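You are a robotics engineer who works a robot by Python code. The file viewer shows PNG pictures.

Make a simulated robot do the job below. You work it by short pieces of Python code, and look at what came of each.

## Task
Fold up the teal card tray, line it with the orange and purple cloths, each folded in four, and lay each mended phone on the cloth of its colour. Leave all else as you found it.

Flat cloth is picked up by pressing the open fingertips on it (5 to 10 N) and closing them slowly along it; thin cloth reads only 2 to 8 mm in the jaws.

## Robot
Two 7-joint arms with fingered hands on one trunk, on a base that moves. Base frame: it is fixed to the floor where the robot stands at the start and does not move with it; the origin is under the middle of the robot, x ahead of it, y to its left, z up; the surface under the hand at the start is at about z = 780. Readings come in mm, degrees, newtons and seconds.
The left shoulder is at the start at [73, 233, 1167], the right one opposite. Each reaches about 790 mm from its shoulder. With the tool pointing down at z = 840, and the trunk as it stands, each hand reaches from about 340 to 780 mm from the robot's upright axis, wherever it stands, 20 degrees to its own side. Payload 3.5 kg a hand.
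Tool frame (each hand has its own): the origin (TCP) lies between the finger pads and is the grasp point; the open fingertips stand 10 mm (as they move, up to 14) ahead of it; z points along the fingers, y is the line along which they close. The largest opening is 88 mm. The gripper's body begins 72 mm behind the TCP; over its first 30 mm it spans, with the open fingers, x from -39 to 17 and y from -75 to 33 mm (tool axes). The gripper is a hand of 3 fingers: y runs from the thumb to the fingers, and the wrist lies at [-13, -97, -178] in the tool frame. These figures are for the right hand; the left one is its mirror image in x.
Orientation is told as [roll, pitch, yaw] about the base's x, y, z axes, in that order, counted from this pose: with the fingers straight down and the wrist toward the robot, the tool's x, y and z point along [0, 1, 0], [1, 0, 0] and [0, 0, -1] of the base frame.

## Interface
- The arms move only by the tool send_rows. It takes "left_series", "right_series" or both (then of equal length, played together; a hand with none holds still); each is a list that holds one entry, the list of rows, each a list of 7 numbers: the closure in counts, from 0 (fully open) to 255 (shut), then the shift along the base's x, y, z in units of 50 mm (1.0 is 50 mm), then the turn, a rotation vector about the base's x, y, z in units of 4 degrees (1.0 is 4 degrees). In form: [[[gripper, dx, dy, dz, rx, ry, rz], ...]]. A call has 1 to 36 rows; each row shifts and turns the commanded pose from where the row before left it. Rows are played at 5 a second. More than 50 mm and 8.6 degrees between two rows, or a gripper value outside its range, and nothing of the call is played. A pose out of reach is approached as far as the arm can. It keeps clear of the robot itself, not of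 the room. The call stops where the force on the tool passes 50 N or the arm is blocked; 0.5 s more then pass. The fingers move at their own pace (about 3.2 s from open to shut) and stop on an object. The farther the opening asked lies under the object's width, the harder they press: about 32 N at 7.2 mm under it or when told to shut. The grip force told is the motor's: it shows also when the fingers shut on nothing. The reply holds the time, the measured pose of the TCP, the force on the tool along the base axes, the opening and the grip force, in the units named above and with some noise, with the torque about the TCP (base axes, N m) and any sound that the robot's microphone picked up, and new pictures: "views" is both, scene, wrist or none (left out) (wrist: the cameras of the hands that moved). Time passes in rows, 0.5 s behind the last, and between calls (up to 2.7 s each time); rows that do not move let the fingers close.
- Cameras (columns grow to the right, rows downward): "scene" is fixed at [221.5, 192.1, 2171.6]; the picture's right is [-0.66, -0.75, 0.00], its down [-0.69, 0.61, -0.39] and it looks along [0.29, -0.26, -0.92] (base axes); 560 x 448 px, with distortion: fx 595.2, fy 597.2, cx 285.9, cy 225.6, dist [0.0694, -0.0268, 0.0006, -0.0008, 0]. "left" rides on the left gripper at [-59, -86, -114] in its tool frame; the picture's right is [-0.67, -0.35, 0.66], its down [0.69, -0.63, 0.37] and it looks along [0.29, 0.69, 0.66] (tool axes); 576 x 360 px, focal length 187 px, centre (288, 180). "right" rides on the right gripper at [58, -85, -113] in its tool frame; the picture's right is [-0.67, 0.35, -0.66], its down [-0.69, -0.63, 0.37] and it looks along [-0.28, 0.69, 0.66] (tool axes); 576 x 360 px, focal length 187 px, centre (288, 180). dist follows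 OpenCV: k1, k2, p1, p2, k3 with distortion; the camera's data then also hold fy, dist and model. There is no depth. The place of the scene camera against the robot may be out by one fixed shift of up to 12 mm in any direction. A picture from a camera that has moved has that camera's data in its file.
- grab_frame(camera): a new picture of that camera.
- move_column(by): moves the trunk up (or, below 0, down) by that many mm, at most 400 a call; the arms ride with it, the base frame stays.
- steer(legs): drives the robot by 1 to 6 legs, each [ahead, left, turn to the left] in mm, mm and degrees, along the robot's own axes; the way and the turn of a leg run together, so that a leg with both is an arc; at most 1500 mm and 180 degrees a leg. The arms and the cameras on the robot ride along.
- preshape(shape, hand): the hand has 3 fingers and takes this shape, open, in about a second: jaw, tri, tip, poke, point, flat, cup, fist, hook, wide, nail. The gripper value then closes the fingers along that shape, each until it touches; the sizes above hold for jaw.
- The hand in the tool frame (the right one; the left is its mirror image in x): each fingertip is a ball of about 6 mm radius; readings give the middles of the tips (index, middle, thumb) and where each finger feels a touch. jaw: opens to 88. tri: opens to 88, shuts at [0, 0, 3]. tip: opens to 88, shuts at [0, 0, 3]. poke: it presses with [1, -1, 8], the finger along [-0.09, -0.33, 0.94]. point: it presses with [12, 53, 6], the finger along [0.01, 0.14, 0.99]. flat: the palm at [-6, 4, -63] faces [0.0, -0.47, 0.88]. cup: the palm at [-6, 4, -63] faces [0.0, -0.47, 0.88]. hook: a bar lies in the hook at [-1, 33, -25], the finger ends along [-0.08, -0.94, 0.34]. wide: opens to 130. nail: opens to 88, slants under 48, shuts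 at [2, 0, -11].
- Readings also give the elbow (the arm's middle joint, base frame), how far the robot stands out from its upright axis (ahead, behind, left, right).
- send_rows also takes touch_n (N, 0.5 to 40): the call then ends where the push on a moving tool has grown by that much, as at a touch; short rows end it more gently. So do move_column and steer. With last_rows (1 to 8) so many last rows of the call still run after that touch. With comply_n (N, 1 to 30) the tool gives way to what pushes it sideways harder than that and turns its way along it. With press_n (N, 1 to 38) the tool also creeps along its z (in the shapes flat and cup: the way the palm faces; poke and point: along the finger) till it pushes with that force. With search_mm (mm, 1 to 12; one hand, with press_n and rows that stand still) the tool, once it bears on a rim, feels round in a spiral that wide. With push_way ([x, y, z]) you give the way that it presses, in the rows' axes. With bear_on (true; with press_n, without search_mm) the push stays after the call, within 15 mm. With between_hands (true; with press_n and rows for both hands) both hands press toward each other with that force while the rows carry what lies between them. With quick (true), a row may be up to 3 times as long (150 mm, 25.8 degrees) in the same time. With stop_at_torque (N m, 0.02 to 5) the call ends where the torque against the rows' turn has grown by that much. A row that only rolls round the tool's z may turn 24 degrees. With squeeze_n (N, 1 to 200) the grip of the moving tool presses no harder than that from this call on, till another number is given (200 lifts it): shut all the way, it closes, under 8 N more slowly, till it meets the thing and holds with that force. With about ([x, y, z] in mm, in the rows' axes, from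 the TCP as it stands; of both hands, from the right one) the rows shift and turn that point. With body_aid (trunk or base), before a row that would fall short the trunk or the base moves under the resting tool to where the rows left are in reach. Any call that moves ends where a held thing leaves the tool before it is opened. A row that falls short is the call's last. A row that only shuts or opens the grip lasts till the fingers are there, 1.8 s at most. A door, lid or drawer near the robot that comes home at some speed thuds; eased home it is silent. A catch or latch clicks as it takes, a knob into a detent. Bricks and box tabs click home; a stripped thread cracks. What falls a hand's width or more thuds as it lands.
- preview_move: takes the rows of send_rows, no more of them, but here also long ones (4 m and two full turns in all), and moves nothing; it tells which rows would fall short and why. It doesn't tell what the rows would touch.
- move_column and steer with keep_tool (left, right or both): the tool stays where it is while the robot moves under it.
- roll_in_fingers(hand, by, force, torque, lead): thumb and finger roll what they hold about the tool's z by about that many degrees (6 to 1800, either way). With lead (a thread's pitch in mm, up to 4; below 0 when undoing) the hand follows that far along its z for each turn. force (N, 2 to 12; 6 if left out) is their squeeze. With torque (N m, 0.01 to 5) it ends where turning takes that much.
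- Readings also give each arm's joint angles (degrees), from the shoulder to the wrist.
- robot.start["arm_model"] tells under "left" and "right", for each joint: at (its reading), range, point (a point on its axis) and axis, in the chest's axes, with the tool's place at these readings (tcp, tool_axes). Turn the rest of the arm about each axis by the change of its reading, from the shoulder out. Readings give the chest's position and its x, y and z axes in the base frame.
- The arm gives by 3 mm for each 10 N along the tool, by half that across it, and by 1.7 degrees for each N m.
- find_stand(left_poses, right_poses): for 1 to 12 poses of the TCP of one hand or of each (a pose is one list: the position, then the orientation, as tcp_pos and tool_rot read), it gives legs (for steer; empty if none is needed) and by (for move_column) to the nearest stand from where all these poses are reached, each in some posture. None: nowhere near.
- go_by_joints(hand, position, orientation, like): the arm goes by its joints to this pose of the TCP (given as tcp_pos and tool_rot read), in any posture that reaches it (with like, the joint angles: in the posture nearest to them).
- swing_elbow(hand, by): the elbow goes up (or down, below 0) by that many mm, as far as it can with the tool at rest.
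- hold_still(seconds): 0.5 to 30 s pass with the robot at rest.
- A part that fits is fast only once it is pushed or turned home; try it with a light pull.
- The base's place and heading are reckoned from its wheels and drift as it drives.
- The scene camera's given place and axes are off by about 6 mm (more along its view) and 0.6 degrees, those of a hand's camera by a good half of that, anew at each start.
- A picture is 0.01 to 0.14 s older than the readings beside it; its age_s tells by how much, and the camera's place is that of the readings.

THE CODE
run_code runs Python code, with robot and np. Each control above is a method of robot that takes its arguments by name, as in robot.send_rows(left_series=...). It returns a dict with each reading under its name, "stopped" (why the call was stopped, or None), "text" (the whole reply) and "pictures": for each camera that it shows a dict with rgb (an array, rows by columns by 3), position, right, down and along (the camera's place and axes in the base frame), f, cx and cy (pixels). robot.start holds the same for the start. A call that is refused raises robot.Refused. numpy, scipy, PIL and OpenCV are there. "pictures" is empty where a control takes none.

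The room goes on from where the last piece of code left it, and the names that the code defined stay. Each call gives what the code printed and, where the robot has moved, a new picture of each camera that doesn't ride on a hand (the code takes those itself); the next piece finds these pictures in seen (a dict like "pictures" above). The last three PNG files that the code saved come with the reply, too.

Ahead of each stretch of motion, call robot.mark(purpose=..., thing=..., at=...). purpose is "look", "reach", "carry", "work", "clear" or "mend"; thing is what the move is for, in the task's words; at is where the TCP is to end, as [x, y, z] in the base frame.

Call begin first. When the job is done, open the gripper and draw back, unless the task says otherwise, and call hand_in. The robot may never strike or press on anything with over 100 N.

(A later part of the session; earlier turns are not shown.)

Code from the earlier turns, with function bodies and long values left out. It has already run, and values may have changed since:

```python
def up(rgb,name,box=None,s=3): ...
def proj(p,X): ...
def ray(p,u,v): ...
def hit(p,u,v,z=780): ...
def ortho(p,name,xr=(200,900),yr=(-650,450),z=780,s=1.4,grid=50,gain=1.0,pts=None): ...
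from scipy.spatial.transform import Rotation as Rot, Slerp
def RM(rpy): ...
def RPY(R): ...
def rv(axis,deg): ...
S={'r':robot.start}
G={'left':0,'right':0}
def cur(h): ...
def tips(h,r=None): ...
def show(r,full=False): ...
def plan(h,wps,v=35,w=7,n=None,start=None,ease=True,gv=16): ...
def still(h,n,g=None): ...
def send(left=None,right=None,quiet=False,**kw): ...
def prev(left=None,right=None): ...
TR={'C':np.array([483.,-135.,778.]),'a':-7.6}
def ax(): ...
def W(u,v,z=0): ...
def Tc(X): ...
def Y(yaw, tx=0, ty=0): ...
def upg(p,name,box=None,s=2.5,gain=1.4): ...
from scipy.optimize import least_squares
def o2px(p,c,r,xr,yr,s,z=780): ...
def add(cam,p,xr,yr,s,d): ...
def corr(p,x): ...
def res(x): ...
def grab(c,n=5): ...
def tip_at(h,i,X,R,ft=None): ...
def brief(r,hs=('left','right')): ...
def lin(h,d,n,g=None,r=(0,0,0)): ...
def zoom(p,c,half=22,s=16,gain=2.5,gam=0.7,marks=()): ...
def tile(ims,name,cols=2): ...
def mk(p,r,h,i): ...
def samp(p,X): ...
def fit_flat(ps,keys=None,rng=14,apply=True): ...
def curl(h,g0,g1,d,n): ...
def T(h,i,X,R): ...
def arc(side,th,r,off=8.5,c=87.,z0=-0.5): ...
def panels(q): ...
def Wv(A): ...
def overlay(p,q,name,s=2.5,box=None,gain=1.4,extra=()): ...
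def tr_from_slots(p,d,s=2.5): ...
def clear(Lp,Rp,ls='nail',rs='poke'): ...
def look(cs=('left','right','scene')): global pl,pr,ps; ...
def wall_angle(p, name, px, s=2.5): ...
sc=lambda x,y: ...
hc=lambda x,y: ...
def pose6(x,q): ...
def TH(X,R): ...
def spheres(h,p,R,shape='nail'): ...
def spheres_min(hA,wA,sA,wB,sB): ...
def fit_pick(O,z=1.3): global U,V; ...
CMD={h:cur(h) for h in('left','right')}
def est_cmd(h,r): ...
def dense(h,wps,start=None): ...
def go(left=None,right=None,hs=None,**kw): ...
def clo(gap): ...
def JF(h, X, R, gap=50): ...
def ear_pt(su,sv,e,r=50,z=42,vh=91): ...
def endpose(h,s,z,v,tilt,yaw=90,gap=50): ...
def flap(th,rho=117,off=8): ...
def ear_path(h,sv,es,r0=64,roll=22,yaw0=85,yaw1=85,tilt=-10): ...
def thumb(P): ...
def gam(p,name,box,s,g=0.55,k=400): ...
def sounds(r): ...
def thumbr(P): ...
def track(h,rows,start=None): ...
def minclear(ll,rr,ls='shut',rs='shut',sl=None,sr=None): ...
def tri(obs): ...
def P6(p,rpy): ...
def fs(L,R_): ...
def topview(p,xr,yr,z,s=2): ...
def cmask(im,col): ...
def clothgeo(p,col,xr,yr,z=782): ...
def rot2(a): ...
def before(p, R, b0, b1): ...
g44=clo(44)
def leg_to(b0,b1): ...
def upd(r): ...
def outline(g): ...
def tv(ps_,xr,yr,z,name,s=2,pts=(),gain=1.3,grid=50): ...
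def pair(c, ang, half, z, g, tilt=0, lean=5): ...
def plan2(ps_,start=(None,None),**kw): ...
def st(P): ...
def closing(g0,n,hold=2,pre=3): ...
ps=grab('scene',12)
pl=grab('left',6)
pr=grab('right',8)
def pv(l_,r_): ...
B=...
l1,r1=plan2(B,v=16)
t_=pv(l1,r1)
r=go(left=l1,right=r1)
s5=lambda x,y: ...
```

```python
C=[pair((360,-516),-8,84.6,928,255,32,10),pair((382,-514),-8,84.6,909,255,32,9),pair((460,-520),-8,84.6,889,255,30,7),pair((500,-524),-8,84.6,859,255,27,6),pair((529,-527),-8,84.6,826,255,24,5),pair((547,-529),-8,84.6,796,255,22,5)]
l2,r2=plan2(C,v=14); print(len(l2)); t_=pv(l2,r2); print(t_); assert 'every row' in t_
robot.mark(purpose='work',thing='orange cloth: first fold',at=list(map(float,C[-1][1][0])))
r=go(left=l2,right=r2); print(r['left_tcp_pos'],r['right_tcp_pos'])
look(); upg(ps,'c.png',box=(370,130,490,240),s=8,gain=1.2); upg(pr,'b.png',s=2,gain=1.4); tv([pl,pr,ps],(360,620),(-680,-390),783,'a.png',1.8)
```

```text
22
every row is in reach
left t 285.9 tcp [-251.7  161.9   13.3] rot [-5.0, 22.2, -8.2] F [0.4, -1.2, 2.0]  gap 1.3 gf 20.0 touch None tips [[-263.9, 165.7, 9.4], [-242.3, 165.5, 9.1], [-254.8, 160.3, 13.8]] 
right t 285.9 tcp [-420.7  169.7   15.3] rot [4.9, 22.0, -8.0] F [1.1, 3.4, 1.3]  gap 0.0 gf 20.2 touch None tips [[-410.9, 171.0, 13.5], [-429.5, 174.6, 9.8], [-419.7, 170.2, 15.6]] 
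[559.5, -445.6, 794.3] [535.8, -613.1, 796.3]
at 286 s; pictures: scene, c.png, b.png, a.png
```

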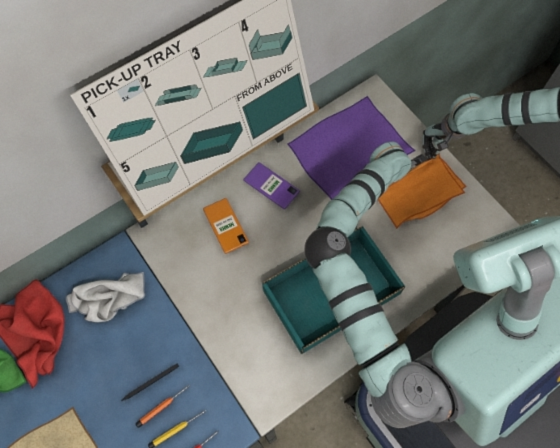

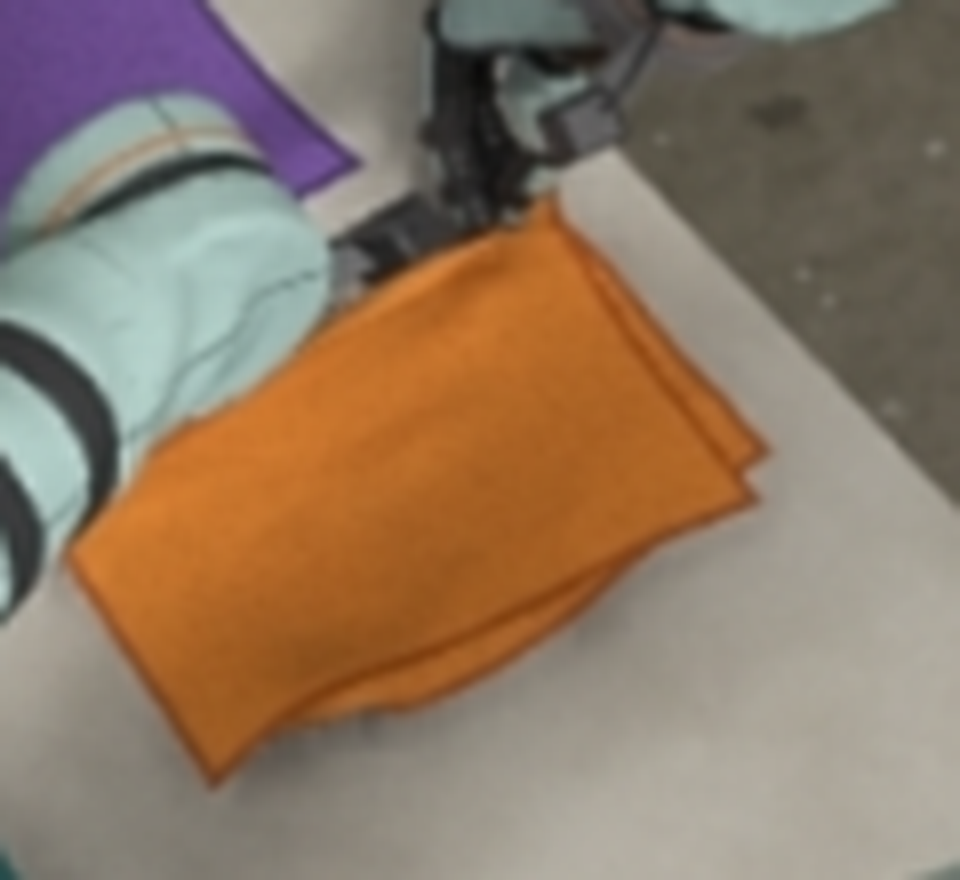

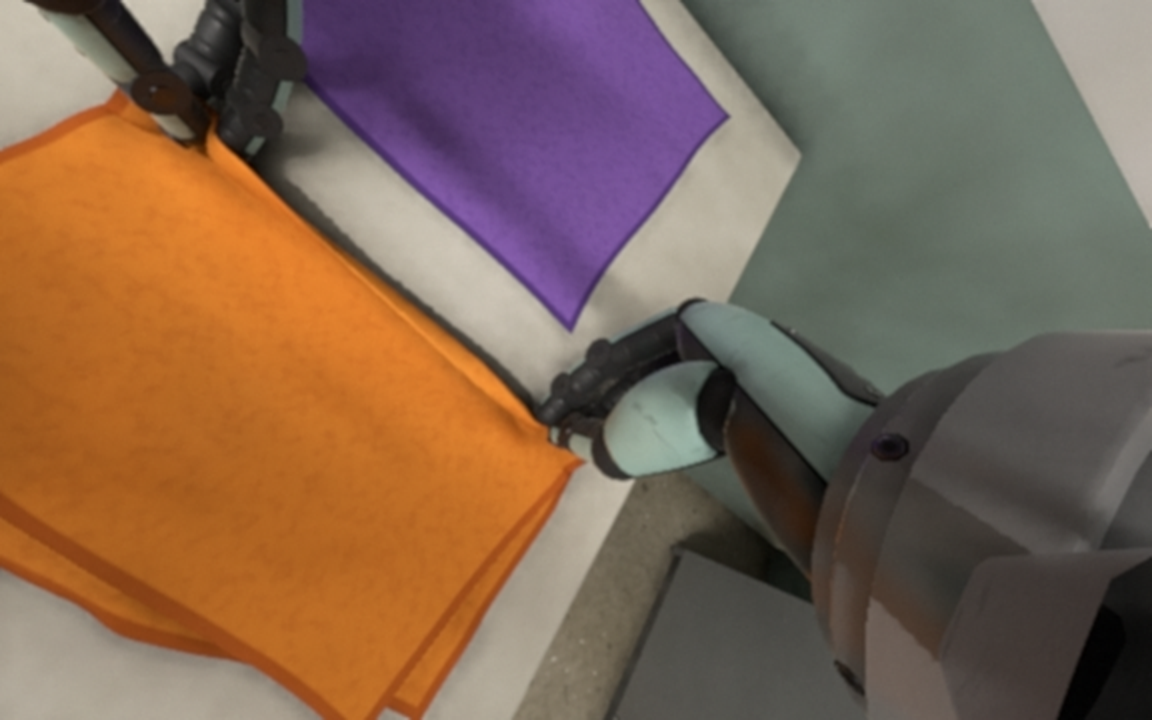

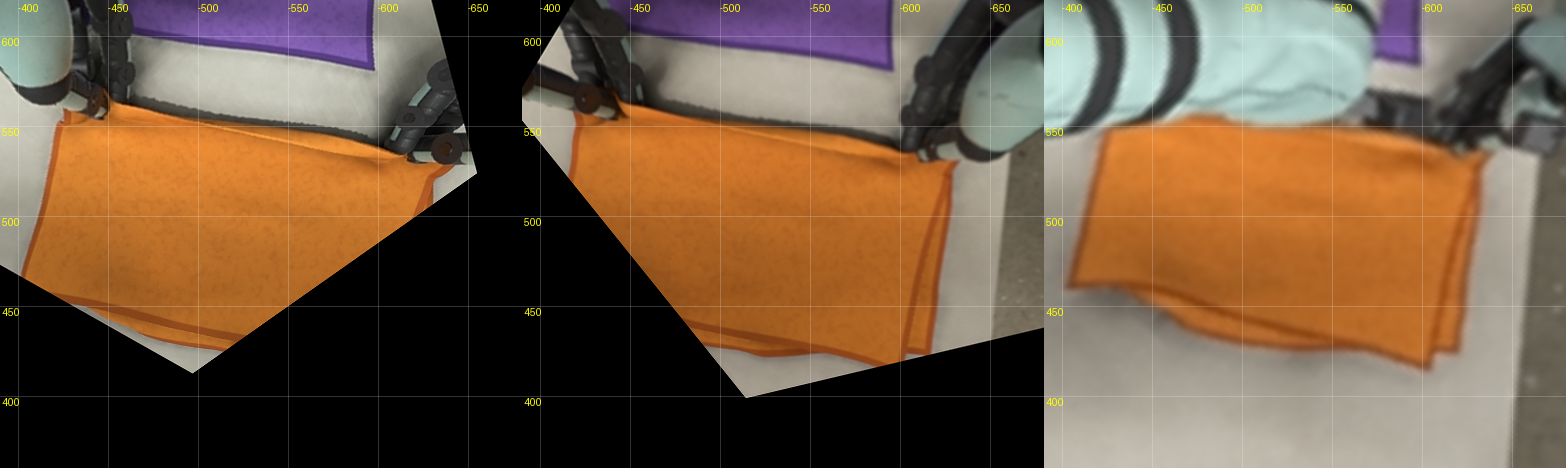

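```python
def face(c,ang,half,z,g,tilt=0,lean=0,far='right',tl=None):
    # hands facing each other across the direction ang+90; tilt>0 leans both hands toward +u (left)
    e=np.array([np.cos(np.radians(ang)),np.sin(np.radians(ang)),0]); c=np.array([c[0],c[1],z],float); s=1 if far=='right' else -1
    tL,tR=(-tilt,tilt) if tl is None else tl
    RL=RM([0,0,ang-90])@rv([1,0,0],tL)@rv([0,1,0],s*lean); RR_=RM([0,0,ang+90])@rv([1,0,0],tR)@rv([0,1,0],s*lean)
    return (c-s*half*e,RL,g),(c+s*half*e,RR_,g)
def Wc(u,v): return W(u,v)[:2]
for far in('right','left'):
    F0=face((492,-517),-8,45,880,g44,far=far,lean=3); F1=face((492,-517),-8,45,792,g44,far=far,lean=3)
    print(far,clear(*F1,'open','open'),[Tc(w[0]+w[1]@np.array([0,0,-100]))-Tc(w[0]) for w in F1])
    Rel=[pair((555,-530),-8,84.6,803,clo(28),22,5),pair((552,-530),-8,86,850,g44,15,5)]
    mid=((np.array([500,-455,885.]) if far=='right' else np.array([550,-470,885.]),RM([-2,4,-55]),g44),(np.array([535,-585,885.]) if far=='right' else np.array([480,-575,885.]),RM([2,4,38]),g44))
    path=Rel+[mid,F0,F1]
    l_,r_=plan2(path,v=30,w=8,gv=255); print(len(l_),pv(l_,r_),minclear(l_,r_,'open','open'))
    path2=[face((492,-517),-8,45,930,255,far=far,lean=3),face(Wc(-120,0),TR['a'],45,960,255,far=far,lean=3),face(Wc(-110,0),TR['a'],45,880,255,far=far,lean=3),face(Wc(-15,0),TR['a'],45,800,255,15,far=far,lean=3),face(Wc(110,0),TR['a'],45,880,255,far=far,lean=3)]
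    la,ra=plan2(path,v=48,w=8.4,gv=255,ease=False); lb,rb=plan2(path2,start=st(F1),v=48,w=8.4,gv=255,ease=False); print(len(la),len(lb),pv(la+lb,ra+rb))
```

```text
right (np.float64(42.9), (1, 1)) [array([-0.2, -5.2, 99.9]), array([ 0.2,  5.2, 99.9])]
19 right hand would fall short: row 18, 19 (row 18: joint 1, 2, 5 at its end (1 is at the shoulder); short by 11.0 mm and 1.0 degrees; another posture of the arm reaches the [17, 19, 21, 37, 54, 71, 71, 55, 43, 37, 31, 36, 35, 39, 42, 42, 42, 42, 42]
Traceback (most recent call last):
  File "code128", line 16, in <module>
    la,ra=plan2(path,v=48,w=8.4,gv=255,ease=False); lb,rb=plan2(path2,start=st(F1),v=48,w=8.4,gv=255,ease=False); print(len(la),len(lb),pv(la+lb,ra+rb))
                                                                                                                                        ~~^^^^^^^^^^^^^
  File "code124", line 1, in pv
    def pv(l_,r_): return robot.preview_move(left_series=[l_],right_series=[r_])['text'].split('\n')[0][:170]
                          ~~~~~~~~~~~~~~~~~~^^^^^^^^^^^^^^^^^^^^^^^^^^^^^^^^^^^^
Refused: the rows must be a list of 1 to 36 entries
at 286 s; pictures: scene
```

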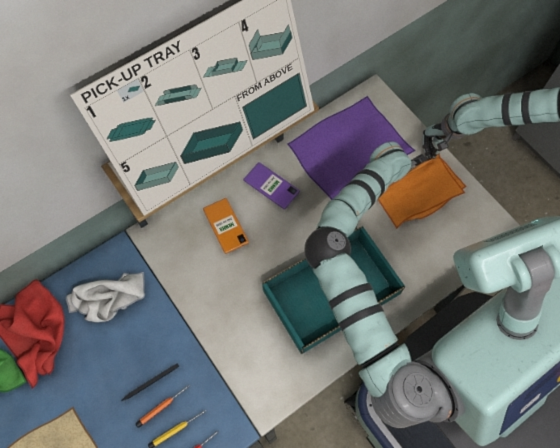

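```python
def longrows(h,wps,start=None):
    p,R=start or CMD[h]; rows=[]
    for w in wps:
        rows.append([float(w[2]),*map(float,(np.asarray(w[0])-p)/50),*map(float,np.degrees(Rot.from_matrix(w[1]@R.T).as_rotvec())/4)]); p,R=np.asarray(w[0]),w[1]
    return rows
def pvl(path,full=False):
    t=robot.preview_move(left_series=[longrows('left',[p[0] for p in path])],right_series=[longrows('right',[p[1] for p in path])])['text']
    return '\n'.join(l[:330] for l in t.split('\n') if 'fingertips' not in l)
print(S['r']['right_joint angles'],S['r']['right_elbow'],S['r']['left_joint angles'],S['r']['left_elbow'],S['r']['chest position'])
for far in('right','left'):
    F0=face((492,-517),-8,45,880,g44,far=far,lean=3); F1=face((492,-517),-8,45,792,g44,far=far,lean=3)
    mid=((np.array([500,-455,885.]) if far=='right' else np.array([550,-470,885.]),RM([-2,4,-55]),g44),(np.array([535,-585,885.]) if far=='right' else np.array([480,-575,885.]),RM([2,4,38]),g44))
    path=Rel+[mid,F0,F1]
    path2=[face((492,-517),-8,45,930,255,far=far,lean=3),face(Wc(-120,0),TR['a'],45,960,255,far=far,lean=3),face(Wc(-110,0),TR['a'],45,880,255,far=far,lean=3),face(Wc(-15,0),TR['a'],45,800,255,15,far=far,lean=3),face(Wc(110,0),TR['a'],45,880,255,far=far,lean=3)]
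    print(far,pvl(path+path2))
```

```text
[-53.8, 142.4, 52.0, 98.6, 116.8, -50.2, 61.3] [280.0, -741.0, 1146.0] [113.6, 19.1, -92.4, 73.0, 109.8, -78.1, 101.4] [461.0, -145.1, 1069.0] [91.3, -293.9, 1034.3]
right right hand would fall short: row 5, 7, 8, 9, 10 (row 5: joint 1, 2, 5 at its end (1 is at the shoulder); short by 34.0 mm and 0.0 degrees; the last pose is in reach with the trunk moved by 50.0 mm; with body_aid the robot looks for a place from which the rows are in reach)
left right hand would fall short: row 7, 8, 9, 10 (row 7: joint 2 at its end (1 is at the shoulder); short by 76.0 mm and 1.0 degrees; the last pose is in reach with the trunk moved by 100.0 mm; with body_aid the robot looks for a place from which the rows are in reach)
at 286 s; pictures: scene
```

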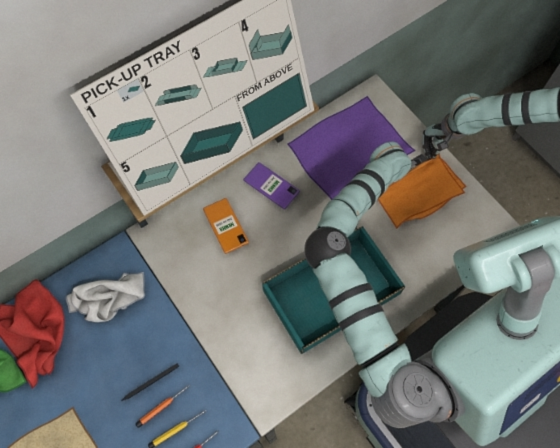

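```python
AM=robot.start['arm_model']
def chest(r=None):
    r=r or S['r']; return np.array(r['chest position'],float),np.array(r['chest axes'],float).T
def FK(h,q,ch=None):
    m=AM[h]; c,Ac=ch or chest(); Rm=np.eye(3); t=np.zeros(3); pts=[]
    for i in range(7):
        a=np.array(m['axis'][i]); p=np.array(m['point'][i]); pts.append(c+Ac@(Rm@p+t))
        Ri=Rot.from_rotvec(a/np.linalg.norm(a)*np.radians(q[i]-m['at'][i])).as_matrix(); t=t+Rm@(p-Ri@p); Rm=Rm@Ri
    return c+Ac@(Rm@np.array(m['tcp'])+t),Ac@Rm@np.array(m['tool_axes']).T,np.array(pts)
def IK(h,P,q0,ch=None,w=0.02,ez=None):
    lo,hi=np.array(AM[h]['range']).T
    def f(q):
        p,R,pts=FK(h,q,ch); u_,_,vt=np.linalg.svd(R@P[1].T)
        return np.r_[p-P[0],200*Rot.from_matrix(u_@vt).as_rotvec(),w*(q-q0),0 if ez is None else 0.1*(pts[3][2]-ez)]
    s_=least_squares(f,np.clip(q0,lo+.5,hi-.5),bounds=(lo,hi)); return s_.x,np.linalg.norm(s_.fun[:6])
q=np.array(S['r']['right_joint angles']); p,R,pts=FK('right',q); print(p,cur('right')[0],pts[3],pts[5])
qn=np.array([100,60,-80,90,110,-70,-30.])
for far in('right','left'):
    F0=face((492,-517),-8,45,880,g44,far=far,lean=3)
    for ez in(1000,1050,1100):
        q1,e=IK('right',F0[1],qn,ez=ez); print(far,ez,q1.round(),round(e,1),FK('right',q1)[2][3].round())
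up_=pair((552,-530),-8,86,880,g44,15,5)
q0,e=IK('right',up_[1],q); print(q0.round(),e)
F0=face((492,-517),-8,45,880,g44,far='right',lean=3); q1,e=IK('right',F0[1],qn,ez=1080)
for t in np.linspace(0,1,9):
    p,R,pts=FK('right',q0+(q1-q0)*t); print(p.round(),pts[3].round(),pts[5].round())
```

```text
[ 533.2 -611.5  799.2] [ 535.8 -613.1  796.3] [ 282.1 -741.5 1145.1] [ 505.5 -635.6  998.7]
right 1000 [ 73.  69. -41.  99. 139. -91. -16.] 0.0 [ 308. -775. 1001.]
right 1050 [ 85.  75. -61.  99. 144. -79. -26.] 0.0 [ 304. -779. 1050.]
right 1100 [103.  78. -86. 100. 151. -68. -37.] 0.0 [ 304. -772. 1099.]
left 1000 [ 57.  79. -28. 125. 130. -81.  -9.] 0.0 [ 243. -811. 1001.]
left 1050 [ 69.  87. -45. 126. 132. -68. -18.] 0.0 [ 238. -814. 1051.]
left 1100 [ 93.  92. -74. 127. 135. -57. -27.] 0.0 [ 236. -808. 1100.]
[-43. 135.  54. 103. 117. -58.  65.] 0.002810120191401141
[ 540. -615.  880.] [ 245. -758. 1167.] [ 489. -636. 1075.]
[ 528. -687.  914.] [ 201. -776. 1178.] [ 468. -696. 1108.]
[ 509. -735.  928.] [ 164. -796. 1166.] [ 444. -748. 1120.]
[ 495. -755.  921.] [ 144. -813. 1138.] [ 429. -785. 1110.]
[ 494. -744.  901.] [ 146. -825. 1104.] [ 432. -799. 1086.]
[ 506. -705.  882.] [ 169. -830. 1072.] [ 453. -787. 1059.]
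[ 522. -647.  871.] [ 210. -823. 1054.] [ 487. -748. 1043.]
[ 533. -582.  871.] [ 258. -805. 1056.] [ 521. -690. 1042.]
[ 537. -523.  880.] [ 303. -776. 1080.] [ 545. -622. 1057.]
at 286 s; pictures: none, as the robot has not moved
```

```python
ql=np.array(S['r']['left_joint angles'])
for far in('right','left'):
    print(far)
    path=[face((492,-517),-8,45,880,g44,far=far,lean=3),face((492,-517),-8,45,792,g44,far=far,lean=3),face((492,-517),-8,45,930,255,far=far,lean=3),face(Wc(-120,0),TR['a'],45,960,255,far=far,lean=3),face(Wc(-110,0),TR['a'],45,880,255,far=far,lean=3),face(Wc(-15,0),TR['a'],45,800,255,15,far=far,lean=3),face(Wc(110,0),TR['a'],35,900,255,far=far,lean=3),face(Wc(0,0),TR['a'],35,800,255,-15,far=far,lean=3)]
    a=ql.copy(); b=np.array([80,80,-60,110,135,-70,-20.])
    for P in path:
        a,ea=IK('left',P[0],a); b,eb=IK('right',P[1],b); print('  ',a.round(),round(ea,1),FK('left',a)[2][3].round(),b.round(),round(eb,1),FK('right',b)[2][3].round())
```

```text
right
   [104.  19. -67.  90. 104. -70.  17.] 0.0 [ 467. -129. 1029.] [ 84.  75. -59.  99. 144. -80. -25.] 0.0 [ 304. -779. 1046.]
   [ 94.  17. -72.  88.  94. -63.  13.] 0.0 [ 460. -128.  973.] [ 75.  71. -61.  98. 135. -71. -33.] 0.0 [ 305. -777. 1003.]
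   [109.  21. -65.  89. 111. -73.  18.] 0.0 [ 466. -132. 1061.] [ 90.  76. -59.  98. 149. -86. -20.] 0.0 [ 306. -777. 1069.]
   [ 98.  65. -52. 135. 127. -74.  19.] 0.0 [ 423.   98. 1081.] [108.  52. -66. 111. 125. -70.  20.] 0.0 [ 395. -668. 1099.]
   [ 85.  64. -56. 139. 111. -69.  16.] 0.0 [ 417.  112. 1026.] [100.  48. -70. 113. 111. -63.  20.] 0.0 [ 404. -662. 1050.]
   [ 40.  80. -36. 134. 124. -52. -38.] 0.0 [288. 211. 974.] [105.  20. -80.  86. 111. -72.  24.] 0.0 [ 434. -520. 1031.]
   [ 47. 110. -29. 127. 159. -70. -51.] 0.0 [ 233.  218. 1124.] [113.   7. -70.  67. 113. -66.  17.] 0.0 [ 421. -440. 1059.]
   [ 66.  72. -50. 138. 110. -84.   5.] 0.0 [363. 165. 987.] [ 84.  29. -68. 101.  85. -48.  16.] 0.0 [ 410. -595.  938.]
left
   [103.  10. -59.  58. 119. -80.  -5.] 0.0 [ 454. -172. 1016.] [ 78.  90. -56. 126. 133. -63. -21.] 0.0 [ 237. -812. 1072.]
   [ 95.   7. -62.  55. 112. -73. -13.] 0.0 [ 445. -173.  967.] [ 68.  84. -61. 125. 119. -54. -26.] 0.0 [ 245. -812. 1031.]
   [109.  11. -57.  56. 124. -84.  -3.] 0.0 [ 453. -175. 1048.] [ 84.  91. -53. 125. 141. -70. -17.] 0.0 [ 235. -810. 1089.]
   [ 94.  55. -51. 112. 136. -86.   8.] 0.0 [ 445.   63. 1049.] [112.  51. -64. 131. 110. -69.  45.] 0.0 [ 395. -659. 1119.]
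   [ 83.  55. -52. 115. 125. -81.   3.] 0.0 [435.  78. 998.] [102.  46. -71. 133.  92. -68.  48.] 0.0 [ 410. -648. 1058.]
   [ 51.  63. -35. 111. 134. -76. -32.] 0.0 [347. 157. 921.] [107.  18. -81. 104.  96. -75.  48.] 0.0 [ 433. -504. 1034.]
   [ 61.  85. -32. 109. 154. -96. -27.] 0.0 [ 318.  201. 1033.] [114.   6. -70.  83.  97. -69.  38.] 0.0 [ 420. -436. 1060.]
   [ 69.  62. -48. 118. 121. -95.   0.] 0.0 [394. 128. 963.] [ 80.  26. -70. 116.  62. -59.  41.] 0.0 [ 404. -585.  916.]
at 286 s; pictures: none, as the robot has not moved
```

```python
Rel=[pair((551,-529.5),-8,84.6,798,clo(14),22,5),pair((556,-530),-8,84.6,803,clo(28),22,5)]
la,ra=plan2(Rel,n=4,ease=False)
F0=face((492,-517),-8,45,880,g44,far='right',lean=3)
upL=pair((552,-530),-8,86,850,clo(36),17,5)
lb=plan('left',[upL[0],(np.array([505,-470,885.]),RM([-2,5,-50]),g44),(np.array([450,-490,885.]),F0[0][1],g44)],start=Rel[-1][0][:2],v=26,w=8)
rb=plan('right',[upL[1],(np.array([545,-625,885.]),RM([4,8,5]),g44)],start=Rel[-1][1][:2],v=22,w=6)
l_,r_=la+lb,ra+rb; r_=r_+still('right',len(l_)-len(r_),r_[-1][0]); print(len(l_),minclear(l_,r_,'open','open')); t_=pv(l_,r_); print(t_); assert 'every row' in t_
robot.mark(purpose='clear',thing='orange cloth',at=[545,-625,885])
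r=go(left=l_,right=r_)
look(); upg(pl,'c.png',s=2,gain=1.4); upg(pr,'b.png',s=2,gain=1.4); tv([pl,pr,ps],(360,620),(-680,-390),783,'a.png',1.8)
```

```text
25 [17, 17, 17, 17, 17, 18, 19, 19, 19, 20, 20, 21, 33, 48, 63, 77, 90, 83, 75, 67, 61, 56, 52, 50, 50]
every row is in reach
left t 291.3 tcp [-315.4   62.9  102.9] rot [2.6, 0.1, -98.1] F [1.4, 0.6, -0.8]  gap 42.3 gf 0.0 touch None tips [[-342.5, 58.1, 98.0], [-342.9, 74.5, 99.9], [-287.5, 62.6, 102.4]] 
right t 291.3 tcp [-431.4  181.4  104.6] rot [3.9, 8.1, 4.9] F [0.5, 0.8, 0.6]  gap 42.8 gf 0.1 touch None tips [[-419.6, 205.5, 97.8], [-432.7, 210.2, 95.0], [-439.2, 153.3, 107.3]]
at 291 s; pictures: scene, c.png, b.png, a.png
```

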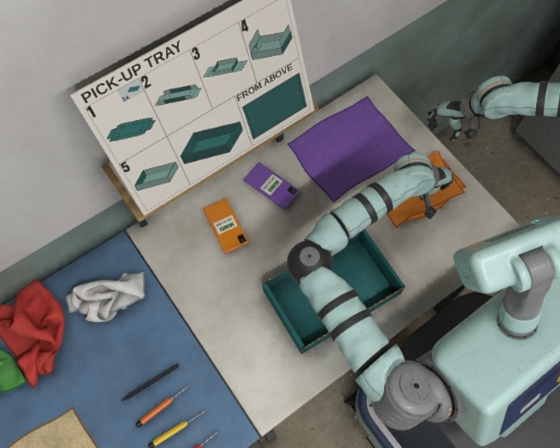

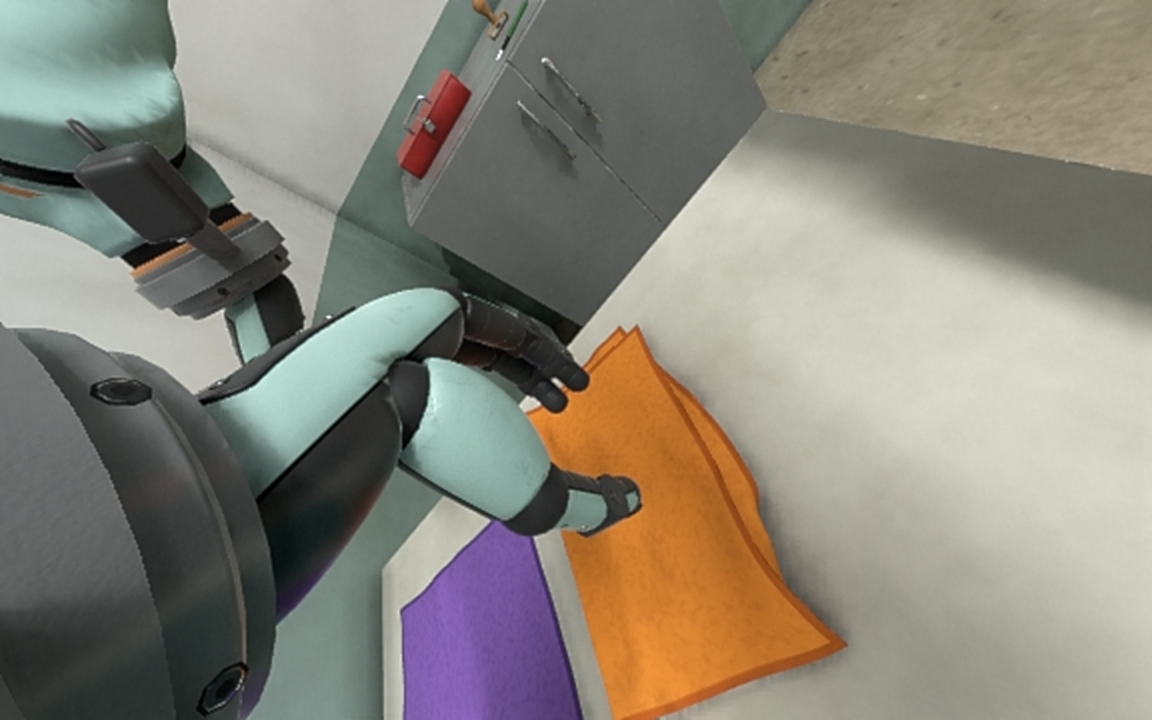

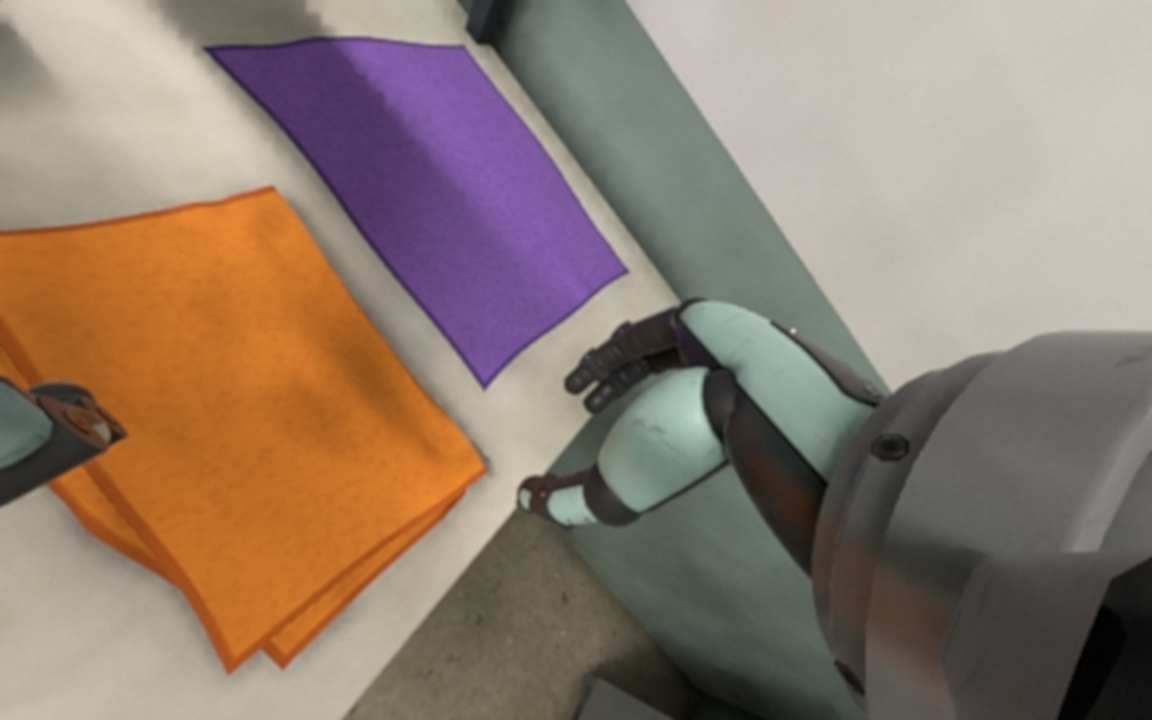

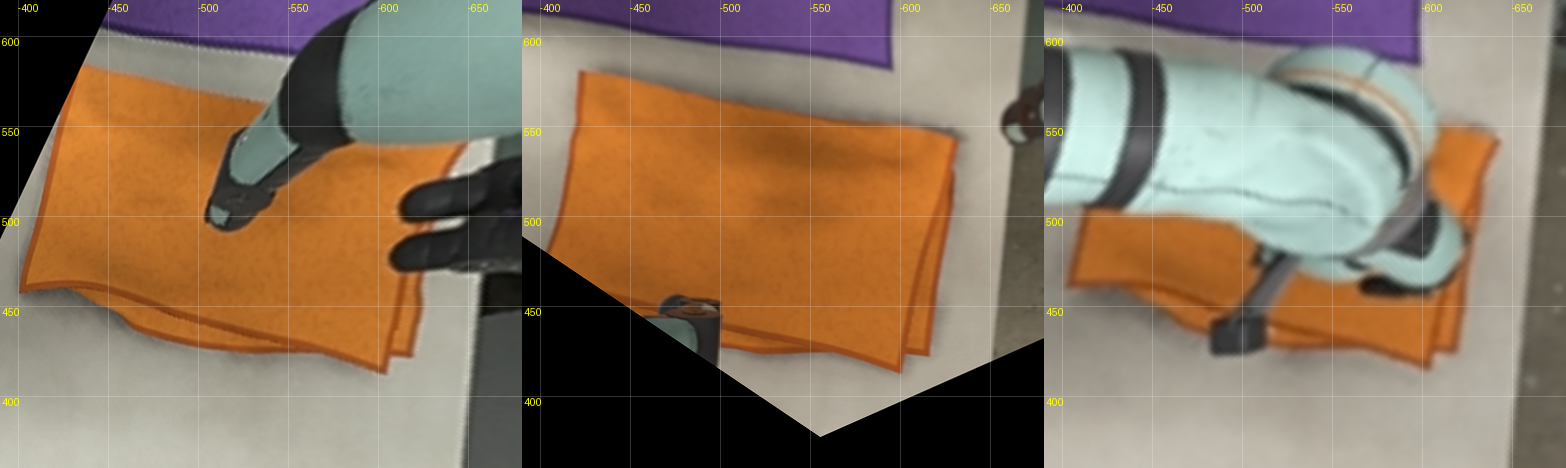

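```python
F0=face((499,-516.6),-9.6,40.6,885,g44,far='right',lean=2)
q1,e=IK('right',F0[1],np.array([85,75,-61,99,144,-79,-26.]),ez=1050); print(q1.round(),e)
q0=np.array(S['r']['right_joint angles'])
print([(FK('right',q0+(q1-q0)*t)[0].round().tolist(),int(clear(cur('left'),FK('right',q0+(q1-q0)*t),'open','open')[0])) for t in np.linspace(0,1,7)])
robot.mark(purpose='reach',thing='orange cloth',at=list(map(float,F0[1][0])))
r=robot.go_by_joints(hand='right',position=list(map(float,F0[1][0])),orientation=list(map(float,RPY(F0[1][1]))),like=list(map(float,q1)))
cl=CMD['left']; upd(r); CMD['left']=cl; print(r['right_joint angles'])
look(); upg(pr,'b.png',s=2,gain=1.4); tv([pl,pr],(360,620),(-680,-390),785,'a.png',2.5)
```

```text
[ 85.  76. -60. 100. 142. -78. -24.] 0.0009282143520082999
[([543.0, -625.0, 889.0], 52), ([526.0, -706.0, 922.0], 125), ([506.0, -746.0, 923.0], 168), ([503.0, -738.0, 902.0], 175), ([517.0, -686.0, 881.0], 139), ([534.0, -606.0, 875.0], 90), ([539.0, -523.0, 885.0], 42)]
None [32.2, -288.6, -4.8] [91.9, -293.9, 1033.9] []
left [450.5, -489.9, 884.1] [2.6, 0.1, -98.0] [470.0, -106.0, 1049.0] [2.2, -0.2, 0.1] 42.3
right [539.3, -523.5, 885.0] [2.2, 0.1, 80.4] [300.0, -781.0, 1048.0] [0.8, 1.0, 0.0] 42.8
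[83.7, 75.6, -57.6, 100.8, 141.8, -79.2, -22.1]
at 295 s; pictures: scene, b.png, a.png
```

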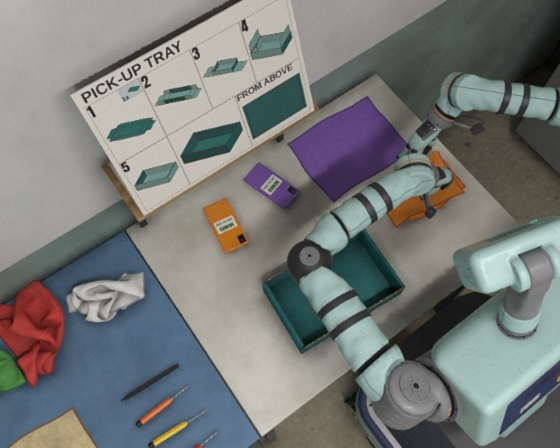

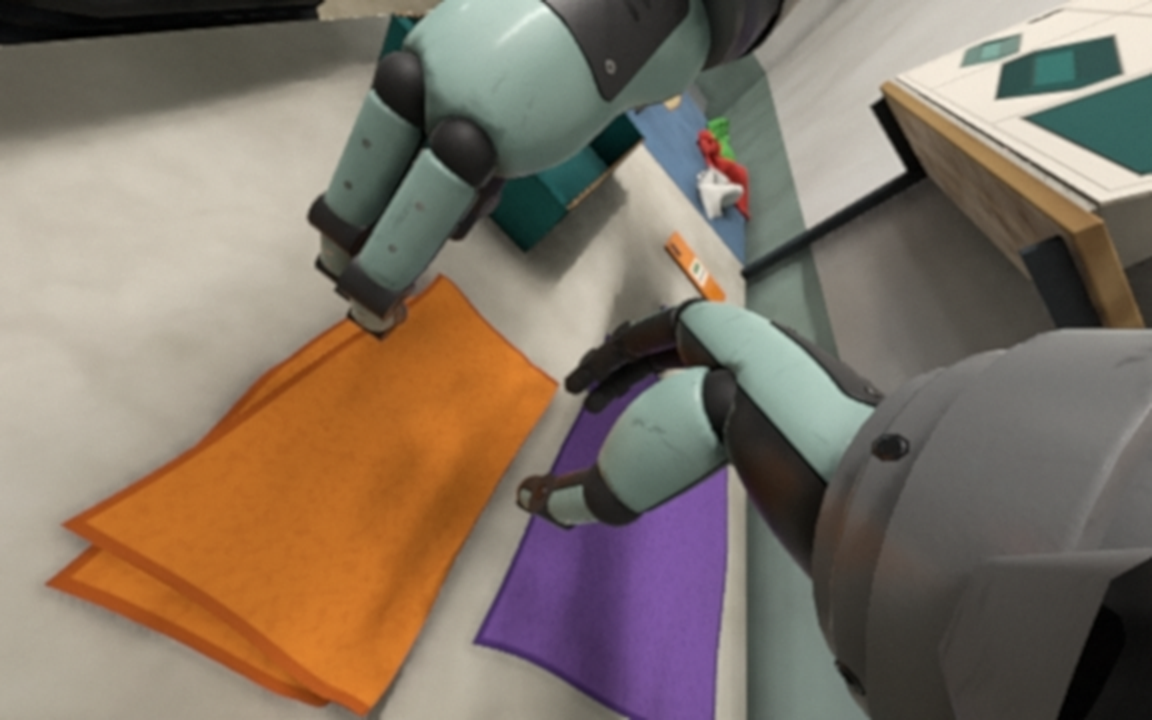

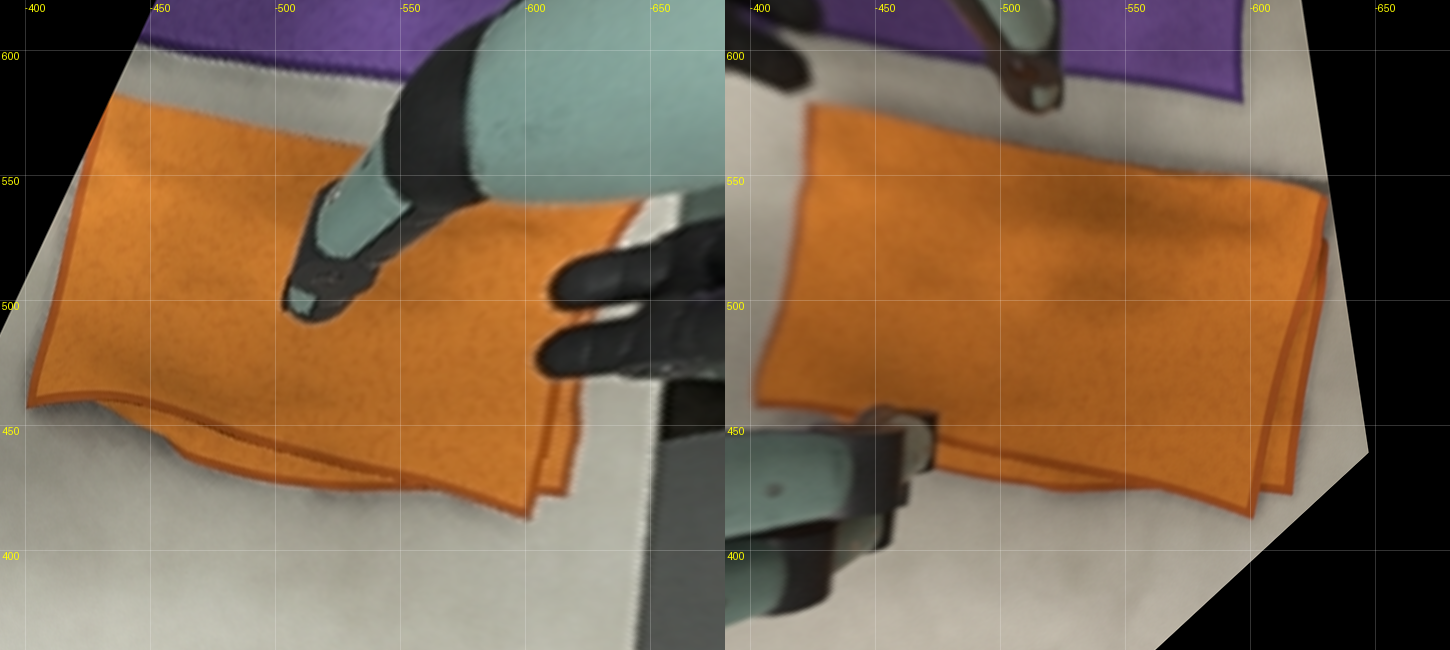

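```python
cF=(498.5,-516.3); hF=39.5
def face2(c,ang,half,z,g,tilt=0,lv=-2.7,far='right',lean=2): return face(c,ang,half,z,g,far=far,lean=lean,tl=(-tilt+lv,tilt+lv))
F1=face2(cF,-9.6,hF,793,clo(46)); print(clear(*F1,'open','open'))
lift=[face2(cF,-9.6,hF,850,255),face2((492,-495),-9.8,hF,905,255,0,0),face2(Wc(-200,5),TR['a'],hF,900,255,0,0)]
layO=[face2(Wc(u,0),TR['a'],hF,781+z,255,t,0) for u,z,t in[(-135,108,3),(-95,92,6),(-62,58,10),(-46,35,14),(-39,23,16)]]
print(pvl([F1]+lift+layO))
l0,r0=plan2([F1],v=16); t_=pv(l0,r0); assert 'every row' in t_
robot.mark(purpose='reach',thing='orange cloth',at=list(map(float,F1[1][0])))
r=go(left=l0,right=r0)
rows=closing(G['left'],8,2,3)
robot.mark(purpose='work',thing='orange cloth: pinch its mid-line',at=[537,-523,790])
r=go(left=rows,right=rows,press_n=8,squeeze_n=20)
print(r['left_tcp_pos'],r['right_tcp_pos'])
look(); upg(pr,'b.png',s=2.5,gain=1.4); upg(pl,'c.png',s=2.5,gain=1.4)
```

```text
(np.float64(28.6), (1, 1))
every row is in reach
left t 296.8 tcp [-332.9   75.9   10.9] rot [1.8, -2.7, -99.5] F [0.9, 0.2, 3.3]  gap 44.2 gf 0.1 touch None tips [[-361.1, 71.8, 7.8], [-361.4, 86.3, 8.5], [-304.3, 74.8, 7.3]] 
right t 296.8 tcp [-332.1  154.3   12.5] rot [1.8, -2.5, 80.4] F [0.3, 0.5, 0.5]  gap 44.5 gf 0.1 touch None tips [[-303.2, 148.6, 11.1], [-303.4, 162.9, 8.5], [-361.4, 154.8, 9.8]] 
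left t 302.2 tcp [-333.6   74.8    8.5] rot [1.9, -2.9, -99.6] F [-0.7, 0.8, 7.3] [1.44, 1.43, 7.1] gap 7.6 gf 19.7 touch None tips [[-342.9, 73.5, 7.4], [-343.1, 84.5, 7.5], [-331.1, 75.9, 8.8]] 
right t 302.2 tcp [-330.7  153.8    8.6] rot [1.8, -3.1, 80.2] F [3.1, 2.3, 8.3] [1.32, 1.38, 7.34] gap 7.2 gf 20.7 touch None tips [[-322.2, 145.6, 6.3], [-323.5, 162.7, 8.0], [-335.0, 150.7, 8.7]] 
[458.7, -509.9, 789.5] [536.9, -521.7, 789.6]
at 302 s; pictures: scene, b.png, c.png
```

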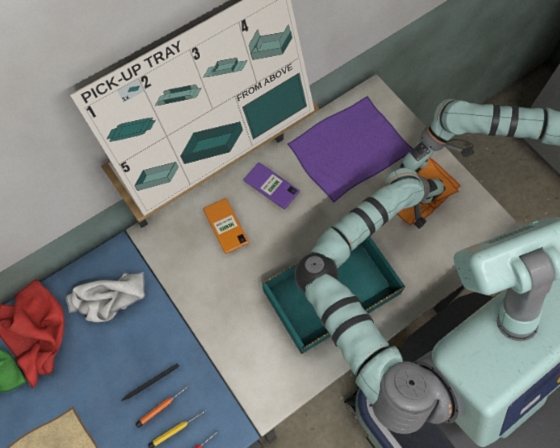

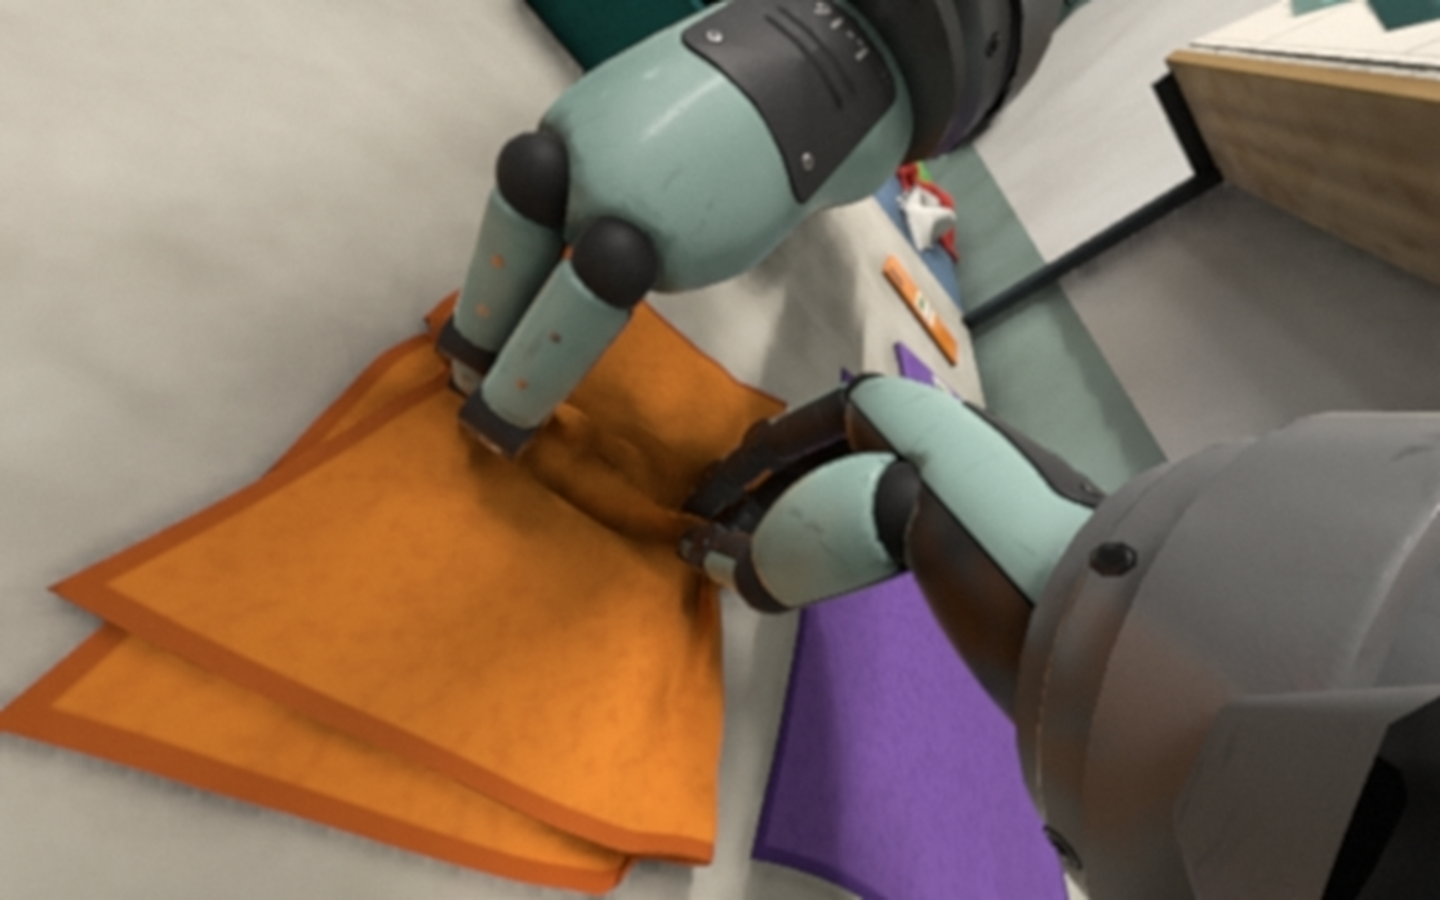

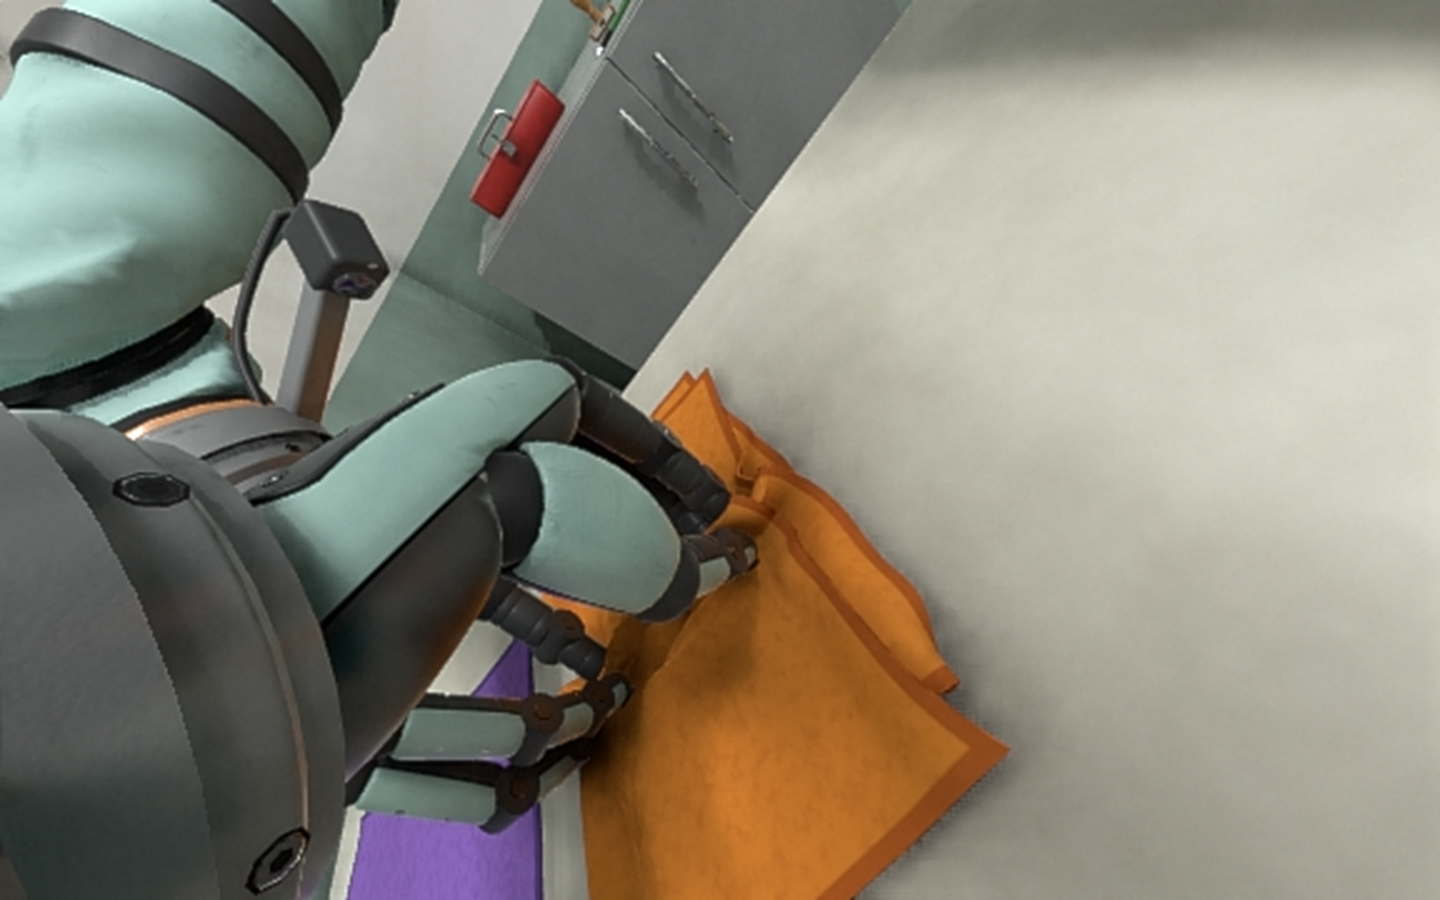

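```python
lift=[face2(cF,-9.6,hF,812,255,0,-2),face2((497,-512),-9.6,hF,865,255,0,0),face2((480,-470),-10,hF,915,255,0,0),face2(Wc(-240,10),TR['a'],hF,915,255,0,0)]
l1,r1=plan2(lift,v=14); print(len(l1)); t_=pv(l1,r1); print(t_); assert 'every row' in t_
robot.mark(purpose='carry',thing='orange cloth: second fold',at=list(map(float,lift[-1][1][0])))
r=go(left=l1,right=r1)
look(); upg(pr,'b.png',s=2.5,gain=1.6); upg(pl,'c.png',s=2.5,gain=1.6); upg(ps,'a.png',box=(320,130,500,310),s=5,gain=1.0)
```

```text
20
every row is in reach
left t 306.7 tcp [-239.4  -27.9  132.5] rot [1.8, 0.4, -100.6] F [5.2, -0.5, -0.7]  gap 7.3 gf 20.3 touch None tips [[-248.1, -28.8, 129.9], [-247.0, -18.2, 130.7], [-235.6, -27.0, 131.9]] 
right t 306.7 tcp [-240.2   49.9  133.8] rot [2.3, 0.5, 79.6] F [-1.1, 0.0, 0.3]  gap 1.5 gf 20.1 touch None tips [[-232.6, 44.3, 130.3], [-234.9, 59.1, 131.7], [-240.9, 49.0, 132.7]]
at 307 s; pictures: scene, b.png, c.png, a.png
```

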